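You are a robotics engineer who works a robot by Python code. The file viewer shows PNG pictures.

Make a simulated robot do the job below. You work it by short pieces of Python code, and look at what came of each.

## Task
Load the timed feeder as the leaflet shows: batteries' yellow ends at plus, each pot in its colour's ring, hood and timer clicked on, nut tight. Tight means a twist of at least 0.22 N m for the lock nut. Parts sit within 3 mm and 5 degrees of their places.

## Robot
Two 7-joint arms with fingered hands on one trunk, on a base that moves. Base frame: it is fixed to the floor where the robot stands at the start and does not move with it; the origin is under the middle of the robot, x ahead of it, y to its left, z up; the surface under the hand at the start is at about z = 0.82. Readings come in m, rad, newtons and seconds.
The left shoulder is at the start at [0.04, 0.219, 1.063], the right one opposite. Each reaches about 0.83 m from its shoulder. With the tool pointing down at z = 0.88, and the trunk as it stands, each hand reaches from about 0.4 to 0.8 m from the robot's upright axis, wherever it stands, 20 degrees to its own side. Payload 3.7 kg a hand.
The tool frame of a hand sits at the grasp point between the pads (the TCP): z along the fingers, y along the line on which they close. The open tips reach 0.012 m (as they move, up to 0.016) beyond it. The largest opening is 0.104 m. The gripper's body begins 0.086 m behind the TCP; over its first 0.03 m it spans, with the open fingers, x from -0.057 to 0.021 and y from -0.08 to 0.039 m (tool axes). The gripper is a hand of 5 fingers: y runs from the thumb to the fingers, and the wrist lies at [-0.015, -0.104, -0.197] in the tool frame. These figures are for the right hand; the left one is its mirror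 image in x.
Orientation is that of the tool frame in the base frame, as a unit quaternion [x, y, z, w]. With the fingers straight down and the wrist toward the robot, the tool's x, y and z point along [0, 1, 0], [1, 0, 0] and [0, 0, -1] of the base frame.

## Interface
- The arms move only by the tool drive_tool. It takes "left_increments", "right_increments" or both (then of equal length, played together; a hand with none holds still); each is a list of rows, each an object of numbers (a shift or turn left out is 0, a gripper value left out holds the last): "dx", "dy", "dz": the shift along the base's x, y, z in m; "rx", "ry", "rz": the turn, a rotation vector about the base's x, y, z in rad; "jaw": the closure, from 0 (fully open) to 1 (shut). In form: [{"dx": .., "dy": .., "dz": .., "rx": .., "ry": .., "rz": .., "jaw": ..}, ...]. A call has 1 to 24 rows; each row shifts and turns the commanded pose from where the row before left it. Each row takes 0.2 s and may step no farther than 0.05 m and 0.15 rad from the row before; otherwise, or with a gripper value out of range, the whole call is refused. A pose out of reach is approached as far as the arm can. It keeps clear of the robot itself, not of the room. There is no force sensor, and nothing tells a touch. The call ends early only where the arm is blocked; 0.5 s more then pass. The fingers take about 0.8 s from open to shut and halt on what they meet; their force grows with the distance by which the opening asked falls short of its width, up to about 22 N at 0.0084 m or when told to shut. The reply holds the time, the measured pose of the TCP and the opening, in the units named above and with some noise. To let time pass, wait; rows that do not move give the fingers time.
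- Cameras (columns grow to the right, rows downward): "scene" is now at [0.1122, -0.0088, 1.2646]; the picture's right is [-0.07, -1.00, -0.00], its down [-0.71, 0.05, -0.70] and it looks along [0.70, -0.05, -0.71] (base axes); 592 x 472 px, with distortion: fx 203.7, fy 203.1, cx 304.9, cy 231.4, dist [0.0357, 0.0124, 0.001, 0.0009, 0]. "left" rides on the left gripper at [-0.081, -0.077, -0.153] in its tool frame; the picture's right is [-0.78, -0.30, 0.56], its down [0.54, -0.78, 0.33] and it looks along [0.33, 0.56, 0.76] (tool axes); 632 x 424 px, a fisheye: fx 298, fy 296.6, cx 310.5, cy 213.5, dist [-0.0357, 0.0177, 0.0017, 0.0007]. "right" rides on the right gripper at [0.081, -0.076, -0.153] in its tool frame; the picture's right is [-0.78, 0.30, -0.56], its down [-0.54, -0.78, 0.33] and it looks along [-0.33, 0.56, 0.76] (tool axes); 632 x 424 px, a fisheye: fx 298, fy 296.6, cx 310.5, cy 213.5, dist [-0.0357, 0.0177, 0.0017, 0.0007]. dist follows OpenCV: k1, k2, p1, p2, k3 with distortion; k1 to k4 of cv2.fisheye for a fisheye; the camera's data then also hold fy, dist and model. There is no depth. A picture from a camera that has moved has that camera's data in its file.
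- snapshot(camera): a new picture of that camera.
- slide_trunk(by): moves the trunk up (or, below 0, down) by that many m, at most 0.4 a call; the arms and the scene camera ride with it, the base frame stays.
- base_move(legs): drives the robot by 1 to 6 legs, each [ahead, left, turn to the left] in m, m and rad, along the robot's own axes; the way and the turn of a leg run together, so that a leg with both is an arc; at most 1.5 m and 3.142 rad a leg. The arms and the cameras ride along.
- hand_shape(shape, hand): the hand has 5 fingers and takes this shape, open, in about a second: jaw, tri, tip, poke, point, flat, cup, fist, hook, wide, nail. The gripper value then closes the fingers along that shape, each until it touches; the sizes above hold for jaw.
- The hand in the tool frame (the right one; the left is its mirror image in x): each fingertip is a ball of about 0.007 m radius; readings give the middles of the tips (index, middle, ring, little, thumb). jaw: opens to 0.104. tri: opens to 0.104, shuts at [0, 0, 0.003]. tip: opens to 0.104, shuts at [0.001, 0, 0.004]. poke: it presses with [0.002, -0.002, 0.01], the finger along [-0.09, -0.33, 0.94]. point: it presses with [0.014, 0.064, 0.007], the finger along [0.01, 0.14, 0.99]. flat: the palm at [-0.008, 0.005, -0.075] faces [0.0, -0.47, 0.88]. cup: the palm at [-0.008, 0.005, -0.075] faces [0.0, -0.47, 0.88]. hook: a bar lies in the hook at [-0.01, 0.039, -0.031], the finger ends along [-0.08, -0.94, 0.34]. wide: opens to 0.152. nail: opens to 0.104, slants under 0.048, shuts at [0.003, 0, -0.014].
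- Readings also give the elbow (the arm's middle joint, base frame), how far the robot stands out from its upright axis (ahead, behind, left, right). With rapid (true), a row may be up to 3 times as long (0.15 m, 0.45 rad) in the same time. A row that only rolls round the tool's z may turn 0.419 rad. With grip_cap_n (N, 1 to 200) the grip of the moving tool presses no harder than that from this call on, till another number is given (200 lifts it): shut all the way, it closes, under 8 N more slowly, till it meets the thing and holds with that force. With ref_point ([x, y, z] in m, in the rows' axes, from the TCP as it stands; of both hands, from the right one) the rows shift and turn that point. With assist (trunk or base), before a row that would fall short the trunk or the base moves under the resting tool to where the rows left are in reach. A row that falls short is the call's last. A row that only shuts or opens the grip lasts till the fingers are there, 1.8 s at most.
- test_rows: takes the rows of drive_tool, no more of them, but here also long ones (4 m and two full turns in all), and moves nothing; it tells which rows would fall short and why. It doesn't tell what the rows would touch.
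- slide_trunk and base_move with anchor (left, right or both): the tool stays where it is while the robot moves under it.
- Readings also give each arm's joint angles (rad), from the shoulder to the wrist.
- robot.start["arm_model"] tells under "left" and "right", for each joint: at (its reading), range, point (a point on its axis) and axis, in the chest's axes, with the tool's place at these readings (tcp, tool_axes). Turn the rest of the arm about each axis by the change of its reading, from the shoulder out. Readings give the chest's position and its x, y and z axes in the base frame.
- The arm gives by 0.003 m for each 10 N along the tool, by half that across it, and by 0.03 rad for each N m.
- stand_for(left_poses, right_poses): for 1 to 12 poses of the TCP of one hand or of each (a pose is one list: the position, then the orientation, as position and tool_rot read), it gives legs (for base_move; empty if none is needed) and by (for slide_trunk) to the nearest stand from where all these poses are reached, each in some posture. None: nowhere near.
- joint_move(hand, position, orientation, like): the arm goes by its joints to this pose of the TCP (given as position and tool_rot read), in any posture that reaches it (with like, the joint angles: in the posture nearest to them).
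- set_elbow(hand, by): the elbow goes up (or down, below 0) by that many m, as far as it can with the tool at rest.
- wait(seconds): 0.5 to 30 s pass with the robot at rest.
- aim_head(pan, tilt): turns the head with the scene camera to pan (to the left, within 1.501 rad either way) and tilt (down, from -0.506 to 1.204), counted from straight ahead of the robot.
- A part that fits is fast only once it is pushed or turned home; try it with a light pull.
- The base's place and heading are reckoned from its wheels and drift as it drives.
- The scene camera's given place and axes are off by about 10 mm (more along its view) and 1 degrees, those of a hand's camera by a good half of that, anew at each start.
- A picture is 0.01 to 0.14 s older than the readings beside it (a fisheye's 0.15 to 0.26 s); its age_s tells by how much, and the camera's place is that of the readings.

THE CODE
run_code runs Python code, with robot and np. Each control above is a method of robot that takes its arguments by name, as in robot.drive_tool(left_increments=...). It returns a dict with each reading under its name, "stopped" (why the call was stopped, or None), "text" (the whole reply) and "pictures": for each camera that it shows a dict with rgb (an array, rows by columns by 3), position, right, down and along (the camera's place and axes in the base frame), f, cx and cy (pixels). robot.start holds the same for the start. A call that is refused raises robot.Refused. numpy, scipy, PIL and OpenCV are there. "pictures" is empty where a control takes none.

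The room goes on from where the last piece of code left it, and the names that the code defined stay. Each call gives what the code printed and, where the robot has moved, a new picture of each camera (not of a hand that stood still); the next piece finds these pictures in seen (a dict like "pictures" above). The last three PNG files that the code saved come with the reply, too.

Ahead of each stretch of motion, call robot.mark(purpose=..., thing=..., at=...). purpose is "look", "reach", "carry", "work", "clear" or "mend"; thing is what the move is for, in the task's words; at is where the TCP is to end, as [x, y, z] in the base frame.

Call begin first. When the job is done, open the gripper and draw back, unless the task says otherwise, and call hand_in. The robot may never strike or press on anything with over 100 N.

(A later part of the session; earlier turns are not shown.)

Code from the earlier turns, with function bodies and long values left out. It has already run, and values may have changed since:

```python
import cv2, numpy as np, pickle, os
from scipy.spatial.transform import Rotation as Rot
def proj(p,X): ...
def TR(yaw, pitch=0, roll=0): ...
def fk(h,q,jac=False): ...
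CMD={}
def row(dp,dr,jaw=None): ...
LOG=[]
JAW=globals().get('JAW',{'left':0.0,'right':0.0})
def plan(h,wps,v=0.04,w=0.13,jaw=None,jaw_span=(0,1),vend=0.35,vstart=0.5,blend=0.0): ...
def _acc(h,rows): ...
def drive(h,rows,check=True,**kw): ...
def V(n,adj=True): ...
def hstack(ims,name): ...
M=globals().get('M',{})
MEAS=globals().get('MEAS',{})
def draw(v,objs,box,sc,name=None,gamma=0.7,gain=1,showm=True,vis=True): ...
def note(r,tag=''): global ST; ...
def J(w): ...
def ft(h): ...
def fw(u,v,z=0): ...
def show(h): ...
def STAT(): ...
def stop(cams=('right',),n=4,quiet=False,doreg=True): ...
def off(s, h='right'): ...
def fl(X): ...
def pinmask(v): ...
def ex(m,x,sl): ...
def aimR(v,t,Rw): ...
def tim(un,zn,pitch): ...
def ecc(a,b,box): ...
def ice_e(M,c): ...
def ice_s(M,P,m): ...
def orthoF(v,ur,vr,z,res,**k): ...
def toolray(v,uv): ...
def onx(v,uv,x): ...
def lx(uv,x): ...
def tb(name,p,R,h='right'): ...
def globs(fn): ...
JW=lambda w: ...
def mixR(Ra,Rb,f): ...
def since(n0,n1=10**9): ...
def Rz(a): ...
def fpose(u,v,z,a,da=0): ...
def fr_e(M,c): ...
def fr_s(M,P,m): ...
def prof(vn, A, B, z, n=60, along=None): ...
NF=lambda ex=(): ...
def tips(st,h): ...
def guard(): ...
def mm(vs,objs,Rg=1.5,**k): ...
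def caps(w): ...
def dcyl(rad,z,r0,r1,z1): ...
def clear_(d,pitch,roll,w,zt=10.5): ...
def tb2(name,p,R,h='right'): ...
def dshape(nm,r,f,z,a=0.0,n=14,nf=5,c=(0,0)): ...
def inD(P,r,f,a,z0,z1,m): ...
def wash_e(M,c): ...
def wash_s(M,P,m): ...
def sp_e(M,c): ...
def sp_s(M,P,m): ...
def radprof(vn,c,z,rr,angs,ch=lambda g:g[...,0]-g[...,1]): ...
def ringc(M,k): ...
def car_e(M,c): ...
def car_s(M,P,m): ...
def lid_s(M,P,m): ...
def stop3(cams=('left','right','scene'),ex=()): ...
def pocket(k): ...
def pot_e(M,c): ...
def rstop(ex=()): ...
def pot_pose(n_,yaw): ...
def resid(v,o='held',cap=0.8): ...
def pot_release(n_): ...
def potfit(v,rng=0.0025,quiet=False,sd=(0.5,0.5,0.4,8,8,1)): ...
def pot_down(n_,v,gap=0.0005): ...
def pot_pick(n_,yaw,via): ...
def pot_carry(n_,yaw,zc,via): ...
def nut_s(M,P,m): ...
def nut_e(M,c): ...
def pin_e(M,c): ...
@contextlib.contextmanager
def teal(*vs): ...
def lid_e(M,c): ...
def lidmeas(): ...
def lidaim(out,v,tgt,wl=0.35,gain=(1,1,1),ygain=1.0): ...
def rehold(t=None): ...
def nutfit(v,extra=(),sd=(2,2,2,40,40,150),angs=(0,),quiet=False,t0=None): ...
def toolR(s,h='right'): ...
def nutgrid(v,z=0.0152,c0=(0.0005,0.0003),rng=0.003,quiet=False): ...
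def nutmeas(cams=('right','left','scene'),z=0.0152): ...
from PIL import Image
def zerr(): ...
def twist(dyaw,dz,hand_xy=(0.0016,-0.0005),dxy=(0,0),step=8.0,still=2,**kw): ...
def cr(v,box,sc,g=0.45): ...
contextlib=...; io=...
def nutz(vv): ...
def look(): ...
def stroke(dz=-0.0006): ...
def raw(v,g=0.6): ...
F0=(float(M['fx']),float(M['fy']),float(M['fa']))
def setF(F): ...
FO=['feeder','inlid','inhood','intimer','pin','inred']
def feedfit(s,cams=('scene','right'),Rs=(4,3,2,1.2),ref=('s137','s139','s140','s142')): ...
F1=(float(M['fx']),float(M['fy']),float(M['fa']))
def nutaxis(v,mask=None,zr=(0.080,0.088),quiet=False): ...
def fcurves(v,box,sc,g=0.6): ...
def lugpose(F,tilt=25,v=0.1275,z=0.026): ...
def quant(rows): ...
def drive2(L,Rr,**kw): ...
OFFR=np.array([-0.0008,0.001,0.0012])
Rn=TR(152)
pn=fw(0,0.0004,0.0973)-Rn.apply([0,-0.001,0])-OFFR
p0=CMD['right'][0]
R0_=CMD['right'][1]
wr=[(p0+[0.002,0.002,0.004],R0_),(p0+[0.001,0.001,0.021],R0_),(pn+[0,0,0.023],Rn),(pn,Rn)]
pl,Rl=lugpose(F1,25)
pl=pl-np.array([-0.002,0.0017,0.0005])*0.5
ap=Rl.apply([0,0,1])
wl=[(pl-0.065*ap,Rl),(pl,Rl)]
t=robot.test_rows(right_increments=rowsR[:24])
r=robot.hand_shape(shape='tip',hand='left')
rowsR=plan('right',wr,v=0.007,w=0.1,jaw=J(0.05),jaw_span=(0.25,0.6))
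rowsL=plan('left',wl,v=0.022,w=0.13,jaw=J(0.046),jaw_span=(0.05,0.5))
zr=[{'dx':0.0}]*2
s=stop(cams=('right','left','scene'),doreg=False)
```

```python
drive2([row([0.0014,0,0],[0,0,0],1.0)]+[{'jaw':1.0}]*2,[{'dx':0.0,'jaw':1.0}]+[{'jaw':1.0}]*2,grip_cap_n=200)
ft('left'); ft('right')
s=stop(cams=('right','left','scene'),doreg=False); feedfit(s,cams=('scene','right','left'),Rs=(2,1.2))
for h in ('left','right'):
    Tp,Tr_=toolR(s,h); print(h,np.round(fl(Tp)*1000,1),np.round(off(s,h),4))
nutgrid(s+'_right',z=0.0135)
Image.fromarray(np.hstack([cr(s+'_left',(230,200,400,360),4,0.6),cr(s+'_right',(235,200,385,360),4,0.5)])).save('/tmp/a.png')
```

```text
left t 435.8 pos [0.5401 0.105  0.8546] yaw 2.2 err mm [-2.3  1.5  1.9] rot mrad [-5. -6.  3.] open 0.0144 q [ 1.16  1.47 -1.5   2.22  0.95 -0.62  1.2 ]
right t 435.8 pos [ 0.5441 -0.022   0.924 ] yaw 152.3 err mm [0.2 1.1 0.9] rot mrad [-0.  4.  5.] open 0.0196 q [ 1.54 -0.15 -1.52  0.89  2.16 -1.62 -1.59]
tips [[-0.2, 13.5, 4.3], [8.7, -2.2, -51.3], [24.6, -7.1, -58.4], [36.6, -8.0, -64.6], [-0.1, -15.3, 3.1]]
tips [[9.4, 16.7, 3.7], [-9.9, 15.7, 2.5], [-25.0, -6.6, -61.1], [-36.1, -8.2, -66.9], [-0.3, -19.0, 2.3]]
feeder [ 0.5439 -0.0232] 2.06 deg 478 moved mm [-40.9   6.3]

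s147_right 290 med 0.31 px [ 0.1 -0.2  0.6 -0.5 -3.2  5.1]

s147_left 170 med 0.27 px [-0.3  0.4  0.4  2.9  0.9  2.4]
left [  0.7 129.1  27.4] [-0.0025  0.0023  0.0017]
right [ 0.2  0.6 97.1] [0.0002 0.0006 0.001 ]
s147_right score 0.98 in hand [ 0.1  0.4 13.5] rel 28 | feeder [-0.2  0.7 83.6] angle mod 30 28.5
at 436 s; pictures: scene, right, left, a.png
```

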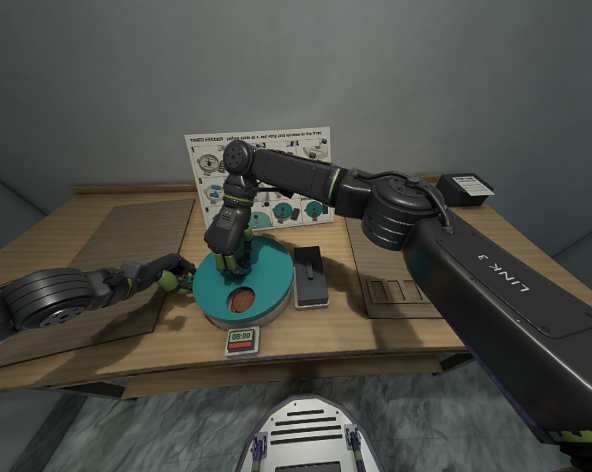

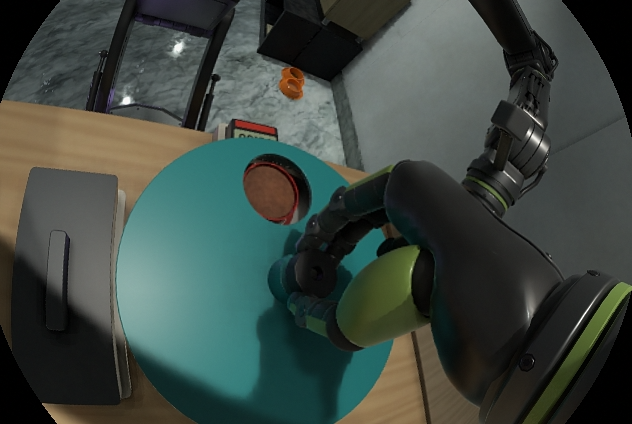

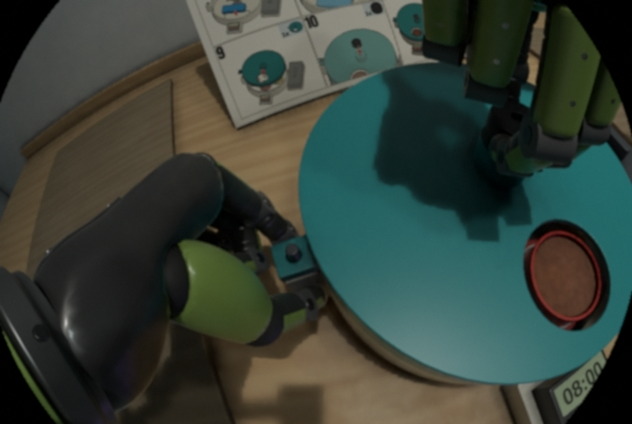

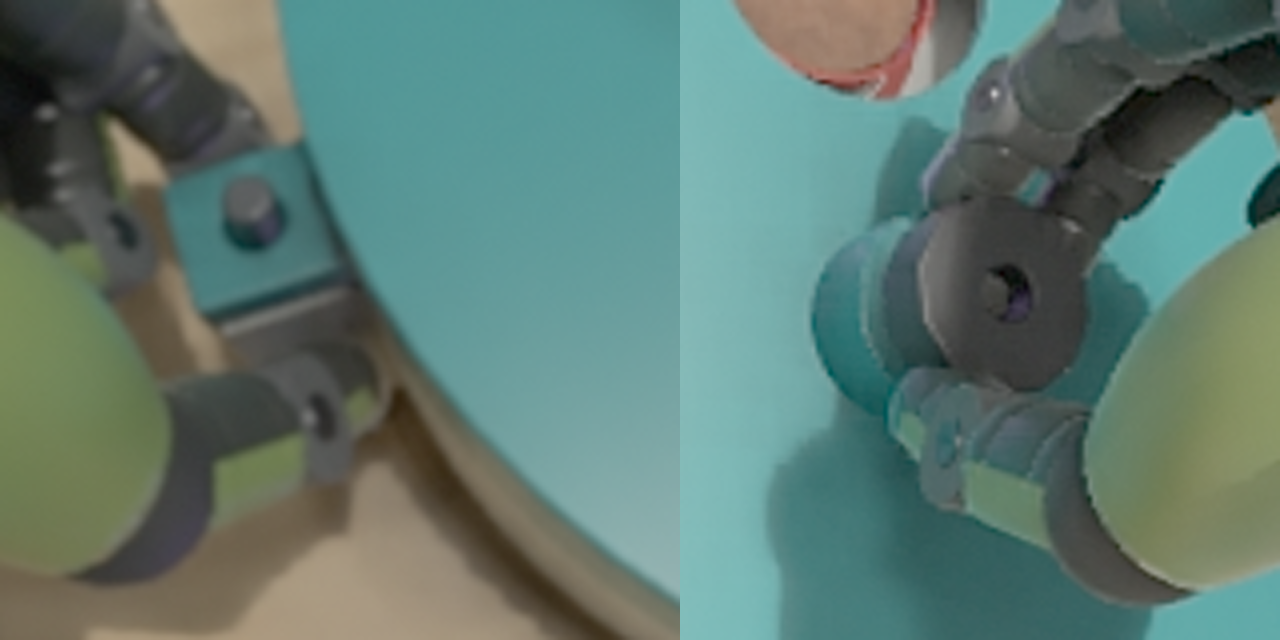

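```python
def rigid(Fa,Fb,n=10,still=2):
    w=np.sin(np.pi*(np.arange(n)+0.5)/n)**0.7; f=np.cumsum(w)/w.sum(); out={}
    ca=np.array([Fa[0],Fa[1],0]); cb=np.array([Fb[0],Fb[1],0]); da=Fb[2]-Fa[2]
    for h in ('left','right'):
        p0=CMD[h][0].copy(); prev=p0.copy(); fp=0; rows=[]
        for x in f:
            p=ca+(cb-ca)*x+Rz(da*x)@(p0-ca); rows.append(row(p-prev,[0,0,da*(x-fp)])); prev=p; fp=x
        out[h]=rows+[{'dx':0.0}]*still
    return out
Fc=(float(M['fx']),float(M['fy']),float(M['fa']))
robot.mark(purpose='mend',thing='timed feeder',at=[F0[0],F0[1],0.924])
o=rigid(Fc,(F0[0]+0.0008,F0[1],F0[2]))
drive2(o['left'],o['right'])
ft('left'); ft('right')
setF(F0)
s=stop(cams=('right','left','scene'),doreg=False); feedfit(s,cams=('scene','right','left'),Rs=(3,2,1.2))
for h in ('left','right'):
    Tp,Tr_=toolR(s,h); print(h,np.round(fl(Tp)*1000,1),np.round(off(s,h),4))
nutgrid(s+'_right',z=0.0135)
MEAS[s+'_scene']=[]
hstack([draw(s+'_scene',FO,(170,200,350,360),4,gamma=0.7),Image.fromarray(cr(s+'_right',(235,200,385,360),4,0.5))],'/tmp/a.png')
```

```text
left t 438.4 pos [0.5986 0.0973 0.8544] yaw -5.2 err mm [-2.3  1.1  1.7] rot mrad [-3.  0.  6.] open 0.0131 q [ 1.26  1.29 -1.54  1.96  1.29 -0.6   0.81]
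right t 438.4 pos [ 0.5823 -0.0285  0.923 ] yaw 144.8 err mm [-3.3  0.9 -0.1] rot mrad [ 1. 12.  7.] open 0.0191 q [ 1.54 -0.19 -1.5   0.69  2.14 -1.64 -1.62]
tips [[-0.2, 13.5, 4.3], [9.0, -2.8, -58.5], [24.5, -5.2, -65.7], [36.4, -4.7, -70.8], [1.1, -15.1, 3.5]]
tips [[10.1, 17.1, 4.1], [-9.9, 15.7, 2.5], [-25.6, -4.0, -64.9], [-37.2, -5.7, -69.9], [1.4, -18.2, 1.5]]
feeder [ 0.581  -0.0287] -5.48 deg 442 moved mm [-3.8  0.9]

s148_right 244 med 0.35 px [-0.2 -1.1  0.4  2.7 -5.1 -0.7]

s148_left 164 med 0.23 px [ 0.5  1.   2.1 -0.4  4.9  1.7]
left [  5.6 127.7  28.4] [-0.0022  0.0017  0.0027]
right [ 1.8  0.  97.4] [-0.0028  0.0006  0.0013]
s148_right score 1.05 in hand [ 1.1  1.3 13.5] rel 26 | feeder [ 0.  -0.2 83.9] angle mod 30 26.3
Traceback (most recent call last):
  File "code219", line 21, in <module>
    hstack([draw(s+'_scene',FO,(170,200,350,360),4,gamma=0.7),Image.fromarray(cr(s+'_right',(235,200,385,360),4,0.5))],'/tmp/a.png')
    ~~~~~~^^^^^^^^^^^^^^^^^^^^^^^^^^^^^^^^^^^^^^^^^^^^^^^^^^^^^^^^^^^^^^^^^^^^^^^^^^^^^^^^^^^^^^^^^^^^^^^^^^^^^^^^^^^^^^^^^^^^^^^^^^
AttributeError: 'Image' object has no attribute 'shape'. Did you mean: 'save'?
at 438 s; pictures: scene, right, left
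```

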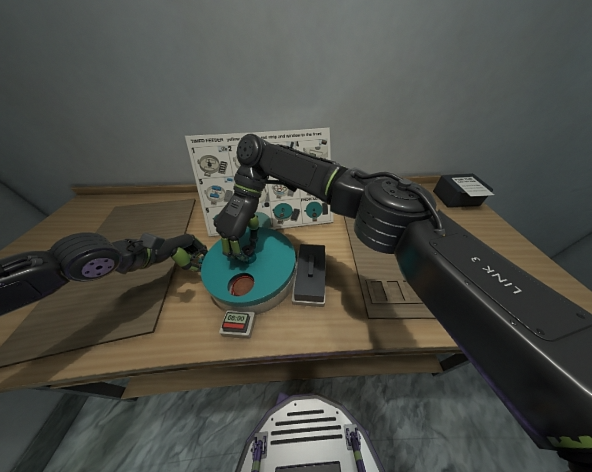

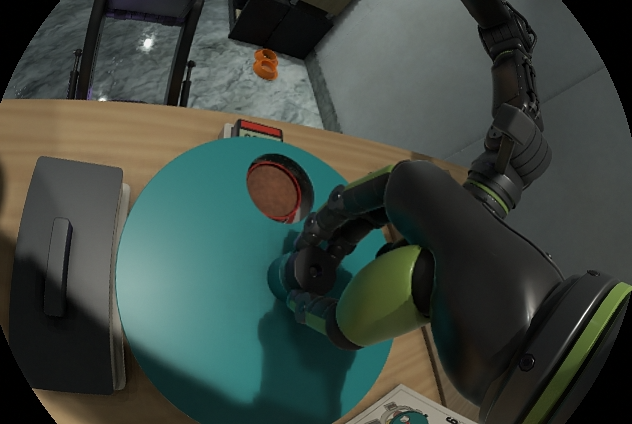

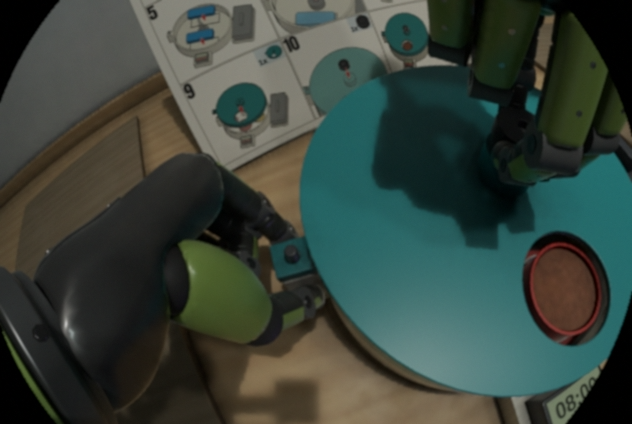

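```python
for a0 in (-9,-7.5,-5.5):
    setF((0.5815,-0.0287,np.radians(a0))); feedfit(s,cams=('scene',),Rs=(2,1.5,1.2,1.0,1.0))
for k in range(4): feedfit(s,cams=('scene',),Rs=(1.5,1.2,1.0))
feedfit(s,cams=('scene','right','left'),Rs=(1.2,))
for h in ('left','right'):
    Tp,Tr_=toolR(s,h); print(h,np.round(fl(Tp)*1000,1),np.round(off(s,h),4))
for c in ('scene','left'): MEAS[s+'_'+c]=[]
hstack([draw(s+'_scene',FO,(170,200,350,360),4,gamma=0.7),draw(s+'_left',FO,(230,200,400,360),4,gamma=0.6)],'/tmp/a.png')
```

```text
feeder [ 0.5803 -0.0289] -7.90 deg 464 moved mm [-4.5  0.6]
feeder [ 0.5803 -0.029 ] -7.90 deg 464 moved mm [-4.5  0.6]
feeder [ 0.5803 -0.0289] -5.84 deg 434 moved mm [-4.5  0.7]
feeder [ 0.5803 -0.0289] -6.01 deg 438 moved mm [-4.5  0.6]
feeder [ 0.5802 -0.029 ] -6.43 deg 439 moved mm [-4.5  0.6]
feeder [ 0.5802 -0.0289] -7.44 deg 447 moved mm [-4.5  0.6]
feeder [ 0.5803 -0.029 ] -7.90 deg 464 moved mm [-4.5  0.6]
feeder [ 0.5803 -0.029 ] -7.90 deg 467 moved mm [-4.5  0.6]

s148_right 291 med 0.30 px [ 0.2 -0.1  0.7 -0.6 -3.3  5.2]

s148_left 154 med 0.28 px [-0.1  0.5  0.9  1.1  0.7  2.6]
left [  1.  128.1  27.5] [-0.002   0.0016  0.0018]
right [ 1.9  0.8 97.3] [-0.0032  0.001   0.0012]
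at 438 s; pictures: a.png
```

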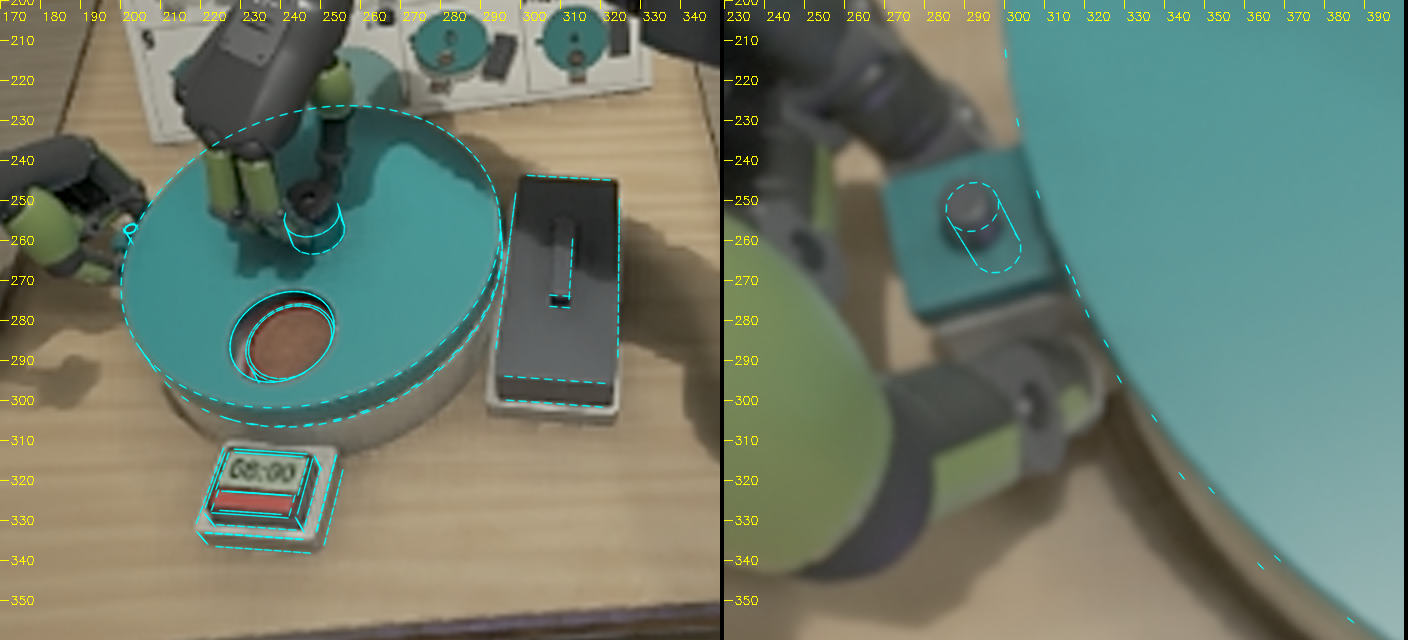

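```python
z0_={'dx':0.0}
drive2([z0_],[row([0.0023,-0.0002,0],[0,0,0]),row([0.0023,-0.0002,0],[0,0,0]),z0_,z0_,row([-0.0025,0.0002,0],[0,0,0]),row([-0.0025,0.0,0],[0,0,0]),z0_,z0_])
ft('left'); ft('right')
setF((0.584,-0.0293,np.radians(-6)))
def full(Rs=(3,2,1.5,1.2,1.2,1.0)):
    s=stop(cams=('right','left','scene'),doreg=False); feedfit(s,cams=('scene','right','left'),Rs=Rs)
    for h in ('left','right'):
        Tp,Tr_=toolR(s,h); print(h,np.round(fl(Tp)*1000,1),np.round(off(s,h),4),'yaw true-cmd mrad %.1f'%((Tr_*CMD[h][1].inv()).as_rotvec()[2]*1000))
    o=nutgrid(s+'_right',z=0.0135)
    return s
s=full()
```

```text
left t 440.3 pos [0.6012 0.0964 0.854 ] yaw -5.5 err mm [0.3 0.2 1.3] rot mrad [-5.  1.  1.] open 0.0132 q [ 1.26  1.29 -1.54  1.96  1.3  -0.6   0.79]
right t 440.3 pos [ 0.5852 -0.0281  0.9232] yaw 144.3 err mm [0.  1.5 0.1] rot mrad [-2.  8. -2.] open 0.0189 q [ 1.54 -0.19 -1.5   0.69  2.14 -1.63 -1.61]
tips [[0.5, 13.7, 4.0], [9.0, -2.8, -58.5], [24.5, -5.2, -65.7], [36.4, -4.7, -70.8], [1.1, -15.1, 3.5]]
tips [[9.8, 15.7, 4.7], [-9.8, 14.6, 2.8], [-25.6, -4.0, -64.9], [-37.2, -5.7, -69.9], [-0.2, -18.6, 2.0]]
feeder [ 0.5838 -0.0288] -7.25 deg 461 moved mm [-0.9  0.8]

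s149_right 281 med 0.31 px [ 0.6 -0.2  0.6 -0.4 -1.6  6.6]

s149_left 158 med 0.30 px [-0.4  0.9  0.7  2.8 -0.8 -0.4]
left [  1.  127.9  27.6] [0.0001 0.0018 0.0019] yaw true-cmd mrad 0.4
right [ 0.9  0.2 97.1] [-0.0004  0.001   0.001 ] yaw true-cmd mrad 4.9
s149_right score 1.00 in hand [-0.1  0.7 13.5] rel 25 | feeder [ 0.2  0.6 83.6] angle mod 30 26.9
at 440 s; pictures: scene
```

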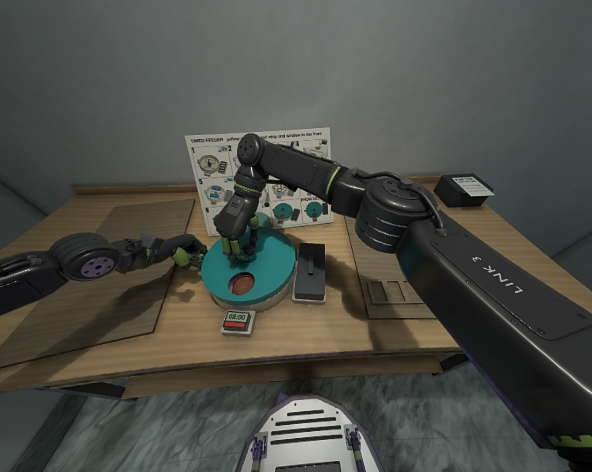

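```python
robot.mark(purpose='work',thing='lock nut',at=[0.585,-0.0285,0.9235])
def tstep(d):
    n=max(1,int(np.ceil(abs(d)/6)))
    drive('right',quant([row([0,0,0],[0,0,np.radians(d/n)]) for _ in range(n)])+[z0_,z0_])
    ft('right')
    with contextlib.redirect_stdout(io.StringIO()) as b:
        s=full(Rs=(2,1.5,1.2,1.0))
    print('\n'.join(l for l in b.getvalue().split('\n') if l and ' med ' not in l))
    return s
s0=s
s=tstep(-12)
Image.fromarray(np.hstack([cr(x+'_right',(260,228,350,318),7,0.45) for x in (s0,s)])).save('/tmp/a.png')
```

```text
right t 441.6 pos [ 0.5842 -0.0284  0.925 ] yaw 132.5 err mm [-1.   1.2  1.9] rot mrad [1. 3. 2.] open 0.0143 q [ 1.55 -0.07 -1.53  0.89  2.17 -1.45 -1.38]
tips [[10.1, 13.3, 3.8], [-6.7, 13.6, 4.1], [-25.6, -4.0, -64.9], [-36.9, -6.3, -70.6], [-5.1, -16.8, 1.4]]
feeder [ 0.584  -0.0294] -7.36 deg 463 moved mm [-0.8  0.1]
left [ -0.5 129.6  30.5] [-0.0008  0.003   0.0048] yaw true-cmd mrad 1.7
right [ 0.4  0.4 98.3] [-0.0008  0.0006  0.0022] yaw true-cmd mrad 7.0
s150_right score 0.95 in hand [ 0.3 -0.1 13.5] rel 6 | feeder [ 0.3  0.1 84.8] angle mod 30 26.1
at 442 s; pictures: scene, right, a.png
```

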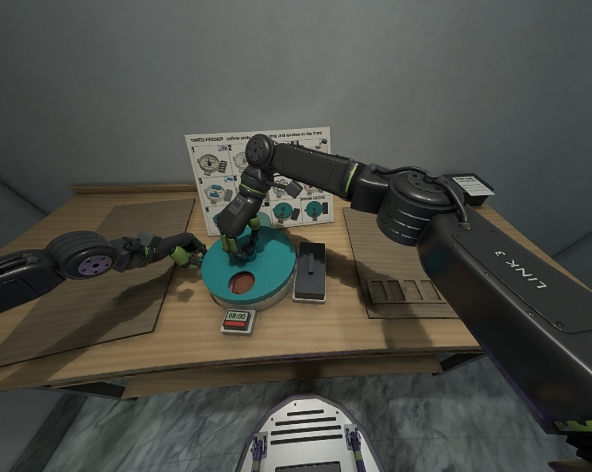

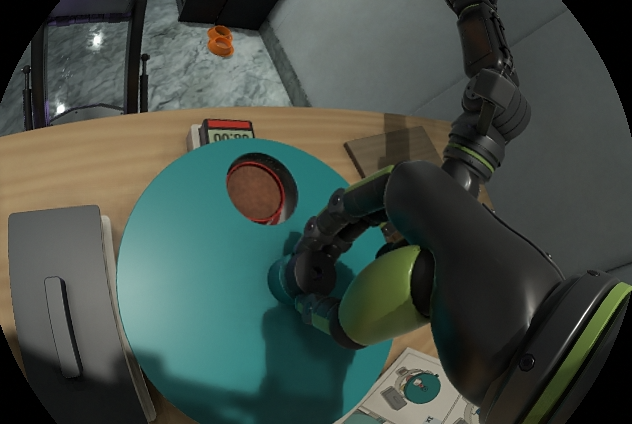

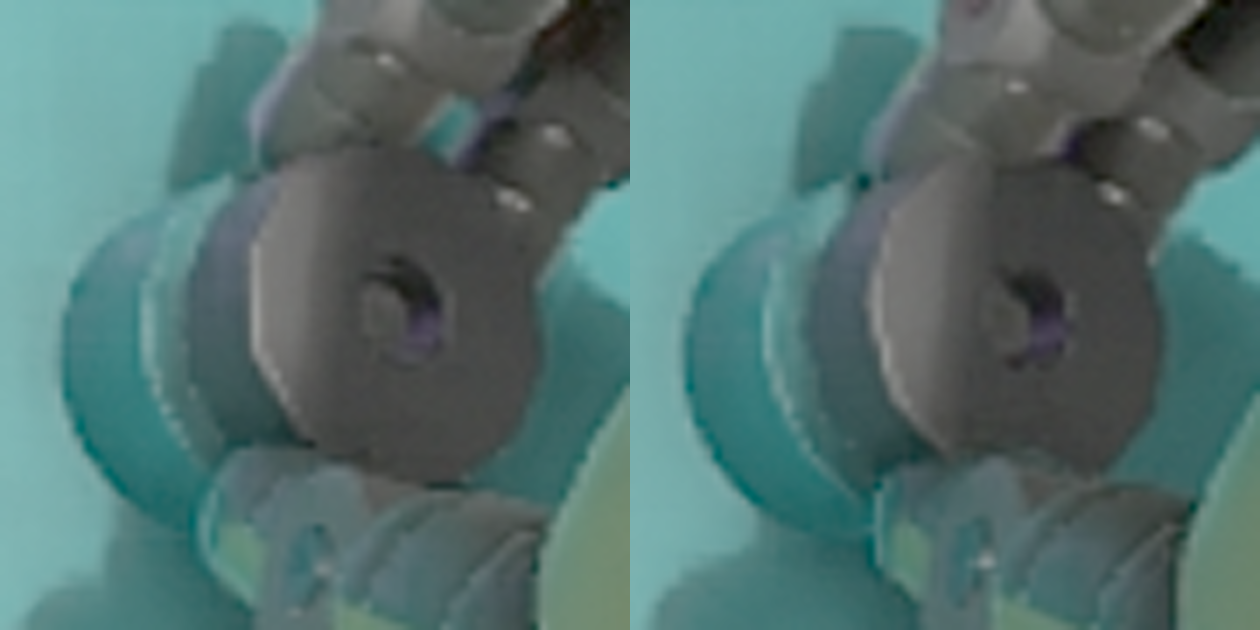

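```python
def fkyaw():
    q=np.array(ST['right_joint angles']); o=fk('right',q); Rm=o[1] if not hasattr(o[1],'as_matrix') else o[1].as_matrix()
    Ca=np.array(ST['chest axes']).T
    return Rot.from_matrix(Ca@Rm)
def yerr():
    e=(fkyaw()*CMD['right'][1].inv()).as_rotvec()*1000; return np.round(e,1)
print('fk err',yerr())
s1=s
s=tstep(-6); print('fk err',yerr())
Image.fromarray(np.hstack([cr(x+'_right',(260,228,350,318),7,0.45) for x in (s1,s)])).save('/tmp/a.png')
```

```text
fk err [-2.1  3.1  2.6]
right t 442.7 pos [ 0.5886 -0.0273  0.925 ] yaw 126.4 err mm [3.4 2.3 1.9] rot mrad [ 6.  2. -0.] open 0.0076 q [ 1.55 -0.03 -1.53  0.96  2.15 -1.37 -1.27]
tips [[12.4, 15.5, 4.6], [-11.6, 5.2, 2.1], [-25.6, -4.0, -64.9], [-36.9, -6.3, -70.6], [-8.4, -11.5, 1.0]]
feeder [ 0.5841 -0.0306] -7.67 deg 462 moved mm [-0.7 -1.1]
left [ -0.8 129.8  31.6] [-0.0003  0.0019  0.0059] yaw true-cmd mrad 1.3
right [ 2.2  3.5 96.4] [0.0015 0.0022 0.0003] yaw true-cmd mrad -5.4
s151_right score 1.01 in hand [ 1.9 -0.1 13.5] rel 15 | feeder [ 0.8  2.2 82.9] angle mod 30 28.7
fk err [ 0.6  1.3 -1.3]
at 443 s; pictures: scene, right, a.png
```

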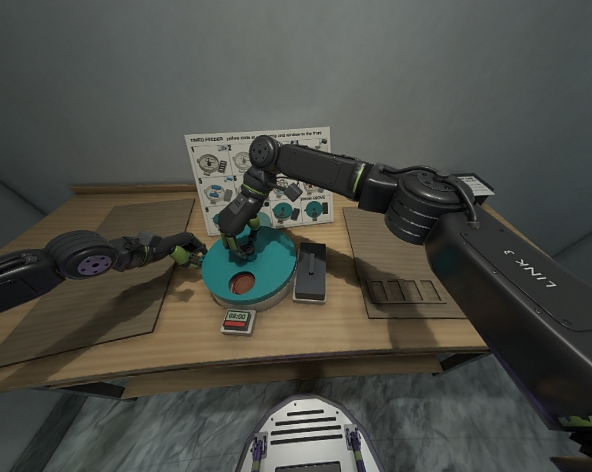

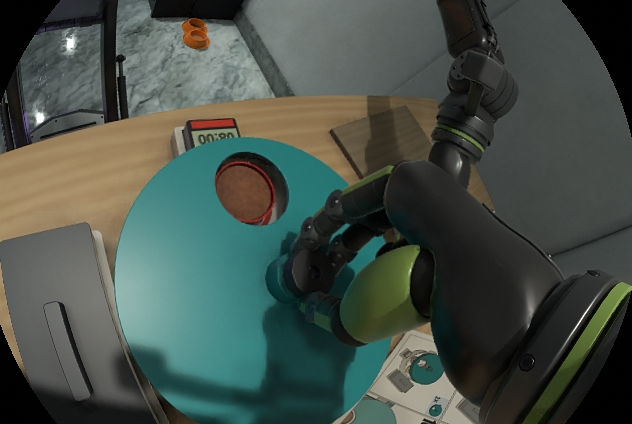

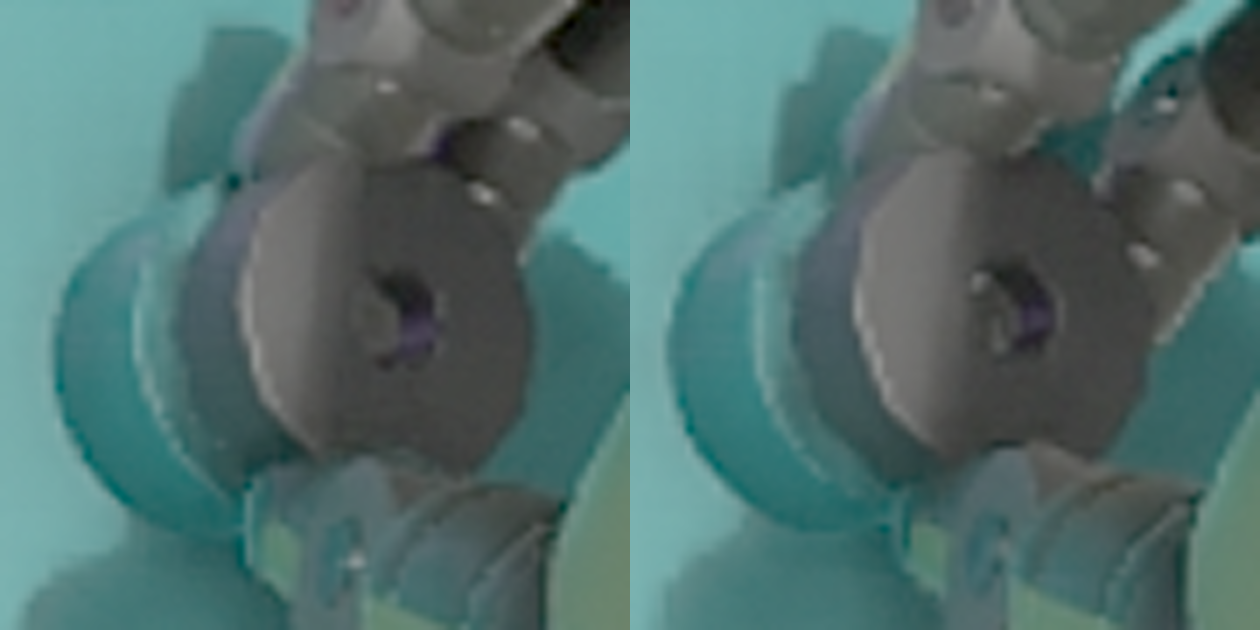

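```python
s2=s
robot.mark(purpose='mend',thing='lock nut',at=[0.585,-0.0285,0.9235])
drive('right',[{'jaw':J(0.05)},z0_,z0_],check=False)
ft('right'); print('fk err',yerr())
s=full(Rs=(2,1.5,1.2,1.0)); nutaxis(s+'_right')
Image.fromarray(np.hstack([cr(x+'_right',(260,228,350,318),7,0.45) for x in (s2,s)])).save('/tmp/a.png')
```

```text
right t 444.4 pos [ 0.584  -0.0286  0.9225] yaw 126.4 err mm [-1.2  1.  -0.6] rot mrad [-1.  4. -0.] open 0.0508 q [ 1.55 -0.03 -1.54  0.97  2.15 -1.37 -1.26]
tips [[9.4, 31.6, 3.8], [-9.5, 31.7, 3.6], [-24.4, -6.6, -55.6], [-36.2, -7.5, -62.4], [0.4, -33.5, 3.2]]
fk err [-1.8  4.1  1.6]
feeder [ 0.5816 -0.0354] -9.11 deg 423 moved mm [-3.2 -5.8]

s152_right 279 med 0.32 px [-0.6  0.7  0.2 -2.5 -8.3 -4.3]

s152_left 147 med 0.29 px [-0.2 -0.4 -1.5 -0.3 -2.   2.5]
left [ -2.9 130.6  27.2] [-0.0015 -0.0022  0.0015] yaw true-cmd mrad -0.1
right [ 2.9  7.2 96.5] [0.0004 0.0009 0.0004] yaw true-cmd mrad -2.9
s152_right score 0.57 in hand [ 3.2  3.4 13.5] rel 11 | feeder [-1.7  7.2 83. ] angle mod 30 26.3
s152_right knob off [-2.   0.6] nut bottom 83.6 angle 27.0 lat 0.3 score 1.06
at 444 s; pictures: scene, right, left, a.png
```

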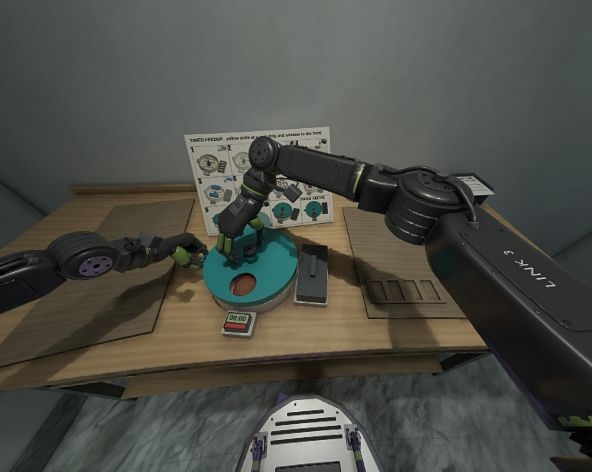

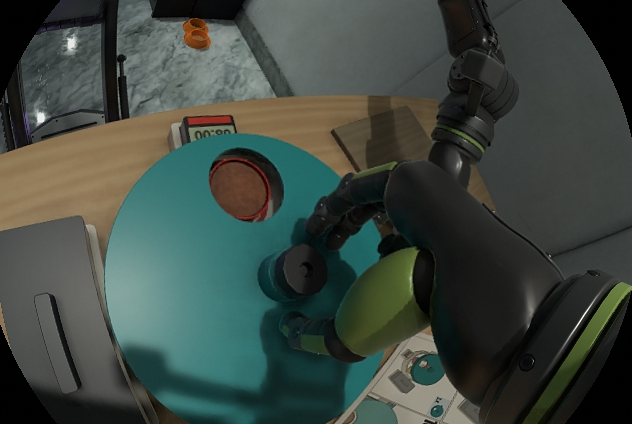

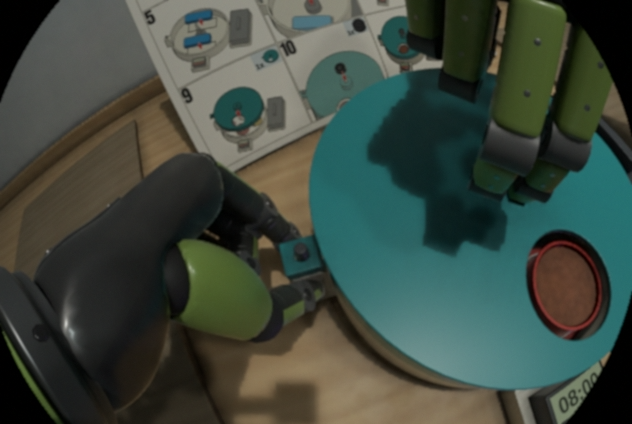

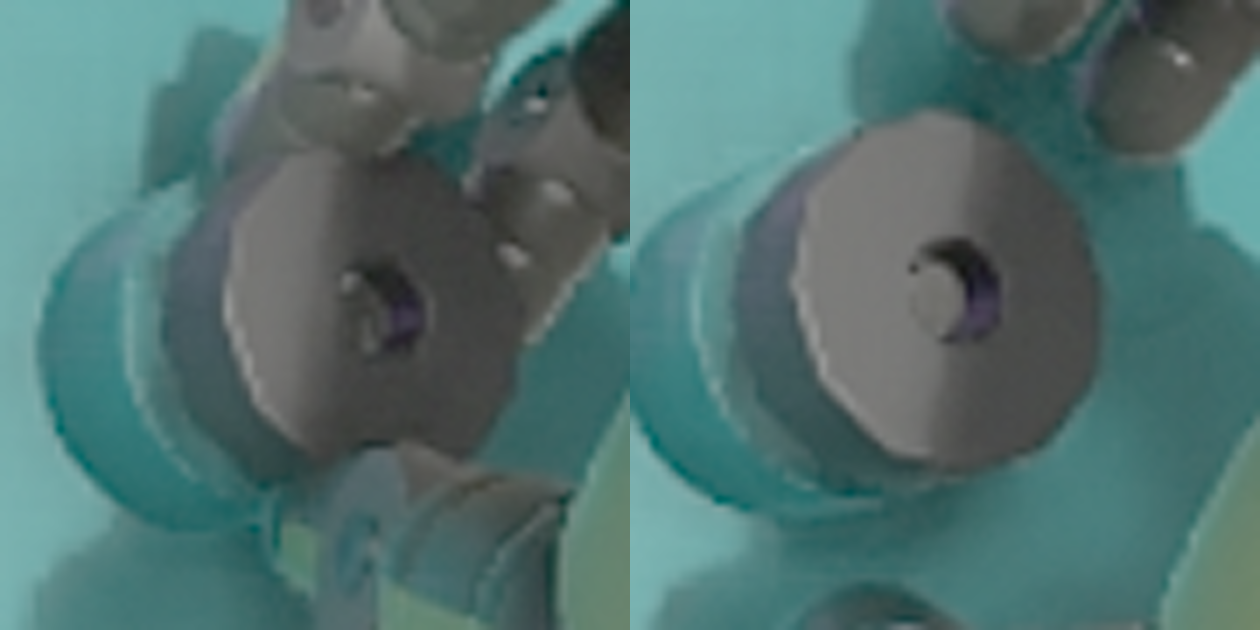

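```python
show('left'); ft('left')
for e in LOG[-8:]:
    d=e[1]; print(e[0],d['t'],d['left_position'],d['left_tool_rot'],d['left_opening'],d['chest position'],d['robot x, y, heading'])
s3=s
for k in range(3): feedfit(s,cams=('scene',),Rs=(2,1.5,1.2,1.0))
feedfit(s,cams=('scene','right','left'),Rs=(1.0,))
for c in ('scene','left','right'): MEAS[s+'_'+c]=[]
hstack([draw(s+'_scene',FO,(170,200,350,360),4,gamma=0.7),draw(s+'_left',FO,(230,200,400,360),4,gamma=0.6)],'/tmp/a.png')
Image.fromarray(np.hstack([cr(x+'_left',(250,210,370,340),3,0.6) for x in ('s149','s150','s151','s152')])).save('/tmp/b.png')
```

```text
left t 444.4 pos [0.5994 0.0945 0.8557] yaw -5.7 err mm [-1.5 -1.7  3. ] rot mrad [-11.  -3.  -2.] open 0.0094 q [ 1.27  1.29 -1.54  1.96  1.31 -0.6   0.78]
tips [[-3.0, 11.3, 3.5], [9.3, -2.2, -58.4], [25.0, -3.8, -66.1], [36.4, -4.7, -70.8], [-1.0, -10.9, 2.2]]
shape 430.2 [0.5476, 0.2368, 0.9353] [0.992, 0.125, -0.002, 0.003] 0.104 [0.1307, -0.1478, 1.1214] [0.1294, -0.1557, 0.003]
drive both 434.0 [0.5393, 0.1048, 0.8543] [0.677, 0.702, -0.15, 0.16] 0.0447 [0.128, -0.1487, 1.1224] [0.1293, -0.1557, 0.003]
drive both 435.8 [0.5401, 0.105, 0.8546] [0.677, 0.703, -0.15, 0.16] 0.0144 [0.1282, -0.1487, 1.1224] [0.1293, -0.1557, 0.003]
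drive both 438.4 [0.5986, 0.0973, 0.8544] [0.721, 0.658, -0.161, 0.147] 0.0131 [0.128, -0.1491, 1.1253] [0.1293, -0.1557, 0.003]
drive both 440.3 [0.6012, 0.0964, 0.854] [0.722, 0.656, -0.162, 0.147] 0.0132 [0.1292, -0.1487, 1.124] [0.1294, -0.1557, 0.003]
drive right 441.6 [0.5997, 0.0979, 0.8569] [0.722, 0.656, -0.162, 0.147] 0.0118 [0.1275, -0.1489, 1.1232] [0.1293, -0.1557, 0.003]
drive right 442.7 [0.6004, 0.0967, 0.859] [0.723, 0.655, -0.162, 0.149] 0.0098 [0.1295, -0.1497, 1.122] [0.1294, -0.1557, 0.003]
drive right 444.4 [0.5994, 0.0945, 0.8557] [0.723, 0.654, -0.163, 0.15] 0.0094 [0.1291, -0.1513, 1.122] [0.1293, -0.1557, 0.003]
feeder [ 0.5791 -0.0358] -8.50 deg 468 moved mm [-5.6 -6.3]
feeder [ 0.5791 -0.0358] -8.50 deg 468 moved mm [-5.6 -6.3]
feeder [ 0.5791 -0.0358] -8.50 deg 468 moved mm [-5.6 -6.3]
feeder [ 0.5791 -0.0358] -8.50 deg 467 moved mm [-5.6 -6.3]

s152_right 287 med 0.41 px [ 0.9 -0.5  0.8 -1.5 -0.9  7.9]

s152_left 160 med 0.26 px [0.1 0.5 1.5 3.  1.5 2.3]
at 444 s; pictures: a.png, b.png
```

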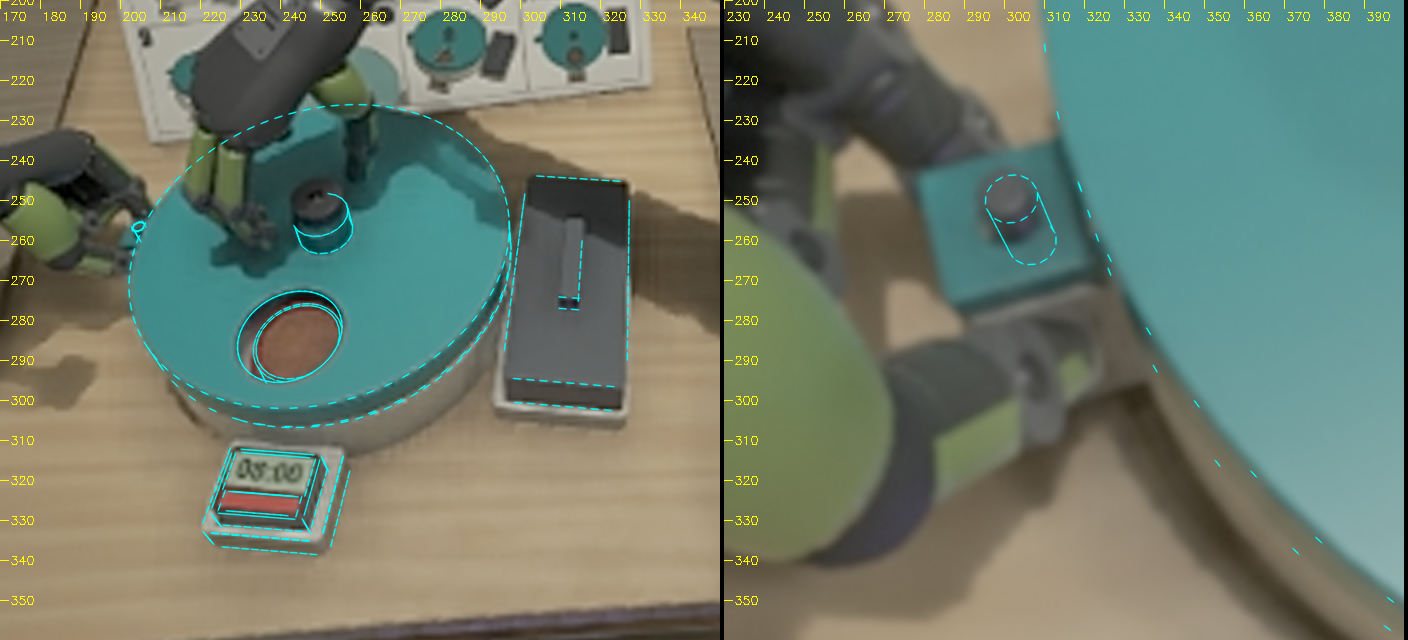

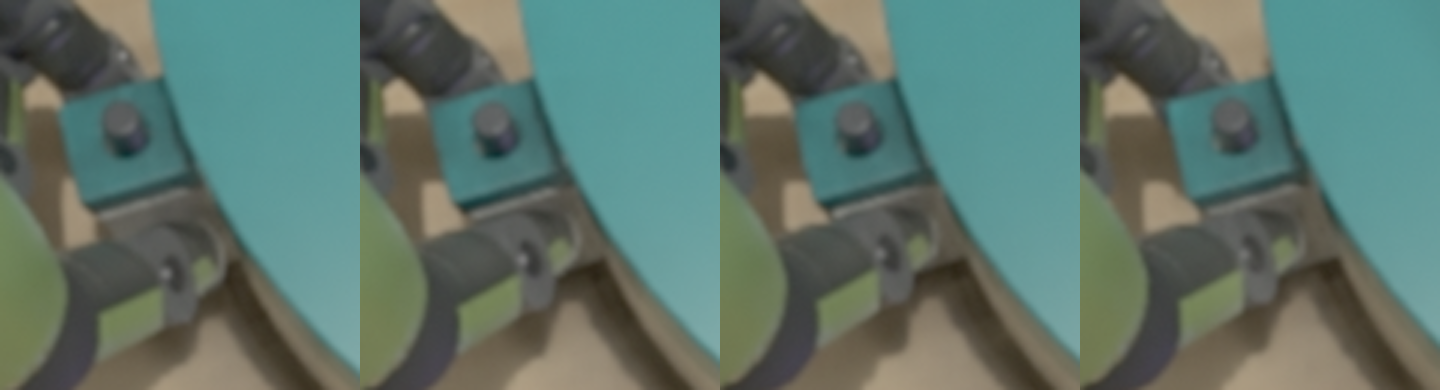

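```python
pn=fw(0,0.0004,0.0935)
for rl in (55,65):
    for y in (110,90,70,50,30,10,-10,-30):
        tb2('roll %d yaw %d'%(rl,y),pn,TR(y,0,rl))
print(np.round(TR(50,0,60).as_matrix().T,2))
print(ST['right_joint angles'])
```

```text
roll 55 yaw 110 None
roll 55 yaw 90 None
roll 55 yaw 70 ('margin 0.48 (j2)', [1.28, 0.08, -1.32, 0.85, 2.29, -1.33, -0.3], 'elbow z 1.036', array([0.96, 1.09]))
roll 55 yaw 50 ('margin 0.73 (j2)', [1.21, 0.33, -1.33, 1.33, 2.12, -0.88, 0.09], 'elbow z 1.020', array([0.9, 1.1]))
roll 55 yaw 30 ('margin 0.84 (j4)', [1.09, 0.45, -1.26, 1.67, 1.5, -0.63, 0.79], 'elbow z 0.994', array([0.91, 1.14]))
roll 55 yaw 10 ('margin 0.12 (j3)', [1.99, 0.19, -2.44, 1.92, 2.7, 0.5, 0.55], 'elbow z 1.238', array([1.23, 1.25]))
roll 55 yaw -10 None
roll 55 yaw -30 ('margin 0.16 (j5)', [0.22, -0.21, -0.77, 2.06, 2.7, 1.35, -1.62], 'elbow z 0.827', array([0.83, 0.84]))
roll 65 yaw 110 None
roll 65 yaw 90 None
roll 65 yaw 70 ('margin 0.41 (j2)', [1.23, 0.0, -1.26, 0.66, 2.36, -1.46, -0.33], 'elbow z 1.024', array([0.98, 1.06]))
roll 65 yaw 50 ('margin 0.68 (j2)', [1.07, 0.28, -1.16, 1.23, 2.14, -0.99, 0.05], 'elbow z 0.982', array([0.9 , 1.06]))
roll 65 yaw 30 ('margin 0.89 (j2)', [1.13, 0.49, -1.39, 1.62, 1.9, -0.44, 0.52], 'elbow z 1.004', array([0.88, 1.08]))
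roll 65 yaw 10 ('margin 0.28 (j5)', [1.74, 0.38, -2.24, 1.9, 2.58, 0.47, 0.45], 'elbow z 1.161', array([1.12, 1.22]))
roll 65 yaw -10 None
roll 65 yaw -30 ('margin 0.17 (j5)', [0.08, -0.22, -0.71, 2.07, 2.69, 1.07, -1.59], 'elbow z 0.818', array([0.82, 0.86]))
[[-0.38  0.32  0.87]
 [ 0.64  0.77  0.  ]
 [-0.66  0.56 -0.5 ]]
[1.552, -0.03, -1.536, 0.972, 2.15, -1.37, -1.264]
at 444 s; pictures: none, as the robot has not moved
```

```python
Fc=(float(M['fx']),float(M['fy']),float(M['fa']))
Rs_=TR(66,0,60); zt=Rs_.apply([0,0,1])
pg=fw(0,0.0004,0.0932)-0.0027*zt
ppre=pg-0.022*zt+[0,0,0.022]
p0,R0_=CMD['right']
wr=[(p0+[0,0,0.02],R0_),(p0+[0.003,-0.004,0.032],mixR(R0_,TR(100,0,12),1.0)),(ppre+[0,0,0.003],TR(74,0,40)),(ppre,Rs_)]
rowsR=plan('right',wr,v=0.012,w=0.12)
pl,Rl=lugpose(Fc,25,v=0.1262,z=0.026); pl=pl-np.array([-0.0015,0.0018,0.0017])
rowsL=[{'jaw':J(0.04)},z0_,z0_]+plan('left',[(pl,Rl)],v=0.003,w=0.1)
for r_ in rowsL[3:]: r_.pop('jaw',None)
print(len(rowsR),len(rowsL),np.round(pl-CMD['left'][0],4))
t=robot.test_rows(right_increments=rowsR[:24]); print(t['text'])
p=CMD['right'][0].copy(); Rr=CMD['right'][1]
for r_ in rowsR:
    p=p+[r_['dx'],r_['dy'],r_['dz']]; Rr=Rot.from_rotvec([r_['rx'],r_['ry'],r_['rz']])*Rr
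    T_=np.array([[9,32,4],[-9,32,4],[0,-33,3],[-36,-8,-62],[-58,0,-70]])/1000
    W=np.array([fl(p+Rr.apply(x)) for x in T_])*1000
    print(np.round(fl(p)*1000),[(int(np.hypot(w[0],w[1])),int(w[2])) for w in W])
```

```text
17 8 [-0.0009 -0.0091 -0.0014]
every row is in reach
right fingertips at the last pose, as now bent (base frame): [[0.604, -0.011, 0.961], [0.612, -0.015, 0.946], [0.651, -0.075, 0.962], [0.66, -0.08, 0.955], [0.582, -0.073, 0.954]]
[  5.   7. 102.] [(33, 97), (37, 97), (32, 98), (45, 163), (66, 171)]
[  5.   7. 113.] [(33, 108), (37, 108), (32, 109), (45, 174), (66, 182)]
[  6.   6. 118.] [(33, 114), (37, 113), (32, 114), (47, 178), (68, 186)]
[  6.   6. 121.] [(33, 117), (37, 116), (33, 117), (49, 179), (71, 185)]
[  7.   5. 123.] [(32, 120), (37, 118), (33, 120), (52, 180), (75, 185)]
[  8.   4. 126.] [(32, 123), (36, 120), (33, 122), (55, 180), (78, 184)]
[  9.   3. 128.] [(32, 126), (36, 122), (33, 125), (59, 180), (81, 183)]
[ 11.   2. 129.] [(31, 128), (36, 122), (35, 125), (65, 176), (87, 177)]
[ 13.   0. 129.] [(30, 129), (36, 122), (36, 125), (70, 172), (93, 171)]
[ 15.  -1. 129.] [(29, 130), (36, 122), (37, 125), (76, 167), (98, 165)]
[ 17.  -3. 130.] [(30, 131), (37, 122), (38, 126), (81, 163), (103, 158)]
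[ 19.  -4. 130.] [(30, 132), (38, 122), (39, 127), (86, 158), (107, 151)]
[ 21.  -5. 130.] [(31, 133), (38, 121), (40, 127), (89, 152), (111, 143)]
[ 21.  -5. 129.] [(32, 133), (39, 120), (39, 127), (91, 144), (112, 133)]
[ 21.  -5. 128.] [(33, 133), (39, 119), (38, 126), (92, 135), (112, 122)]
[ 21.  -5. 128.] [(34, 133), (39, 118), (37, 126), (93, 130), (111, 115)]
[ 21.  -5. 128.] [(35, 133), (39, 117), (37, 126), (93, 127), (110, 112)]
at 444 s; pictures: scene
```

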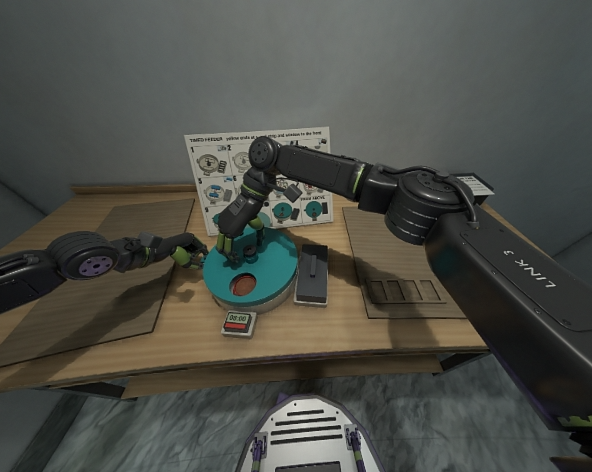

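```python
robot.mark(purpose='reach',thing='lock nut',at=[float(x) for x in pg])
r=drive2(rowsL,rowsR)
if r is not None and not r.get('stopped'):
    r=robot.hand_shape(shape='tip',hand='right'); note(r,'shape'); JAW['right']=0.0
    rowsR=plan('right',[(pg-OFFR+[0,0,0.001],Rs_)],v=0.007,w=0.1,jaw=J(0.048),jaw_span=(0,0.4))+[z0_,z0_]
    drive2([{'jaw':1.0}]*2,rowsR,grip_cap_n=16)
    ft('left'); ft('right'); print('fk err',yerr())
    s=stop(cams=('right','left','scene'),doreg=False)
    for k in range(2): feedfit(s,cams=('scene',),Rs=(2,1.5,1.2,1.0))
    feedfit(s,cams=('scene','right','left'),Rs=(1.0,))
    for h in ('left','right'):
        Tp,Tr_=toolR(s,h); print(h,np.round(fl(Tp)*1000,1),np.round(off(s,h),4))
    print('target',np.round(fl(pg)*1000,1))
    uv=proj(V(s+'_left'),fw(0,0,0.09)[None])[0].astype(int)
    Image.fromarray(np.hstack([cr(s+'_left',(uv[0]-75,uv[1]-75,uv[0]+75,uv[1]+75),4,0.5),cr(s+'_right',(235,200,385,350),4,0.5)])).save('/tmp/a.png')
```

```text
left t 448.3 pos [0.5974 0.0874 0.8536] yaw -8.2 err mm [-2.6  0.3  2.3] rot mrad [-4.  0.  5.] open 0.0418 q [ 1.3   1.28 -1.58  1.95  1.35 -0.6   0.73]
right t 448.3 pos [ 0.5981 -0.0433  0.9541] yaw 66.3 err mm [-0.7  0.8 -0.4] rot mrad [4. 3. 5.] open 0.0508 q [ 1.36  0.1  -1.4   0.79  2.48 -1.33 -0.28]
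left t 451.9 pos [0.5985 0.0886 0.8521] yaw -8.2 err mm [-1.5  1.5  0.8] rot mrad [-5. -1.  5.] open 0.0165 q [ 1.3   1.28 -1.58  1.95  1.35 -0.59  0.73]
right t 451.9 pos [ 0.582  -0.0372  0.9232] yaw 66.2 err mm [-0.2  0.1  1.9] rot mrad [5. 1. 4.] open 0.0473 q [ 1.29  0.12 -1.4   0.88  2.44 -1.26 -0.29]
tips [[-0.1, 13.0, 4.5], [8.1, -2.3, -59.3], [24.8, -4.2, -64.8], [36.0, -5.5, -70.9], [-0.3, -16.1, 2.6]]
tips [[-0.4, 31.1, 3.2], [-9.3, -4.2, -46.7], [-24.8, -7.0, -54.8], [-34.8, -8.8, -61.1], [0.2, -33.0, 3.6]]
fk err [ 2.7 -1.3  4.3]
feeder [ 0.5791 -0.0356] -8.48 deg 472 moved mm [-5.7 -6. ]
feeder [ 0.5791 -0.0356] -8.48 deg 472 moved mm [-5.7 -6. ]
feeder [ 0.579  -0.0355] -8.48 deg 472 moved mm [-5.7 -6. ]

s153_right 142 med 0.45 px [ 2.1 -0.7 -1.4 -1.9  8.  -0.3]

s153_left 204 med 0.25 px [-0.2 -0.1  1.6  5.4  0.8  4.3]
left [  1.2 126.1  26.6] [-0.0012  0.0019  0.0023]
right [ 4.2 -1.8 95. ] [ 0.0008 -0.0006  0.0007]
target [ 2.4 -0.5 94.5]
at 452 s; pictures: scene, right, left, a.png
```

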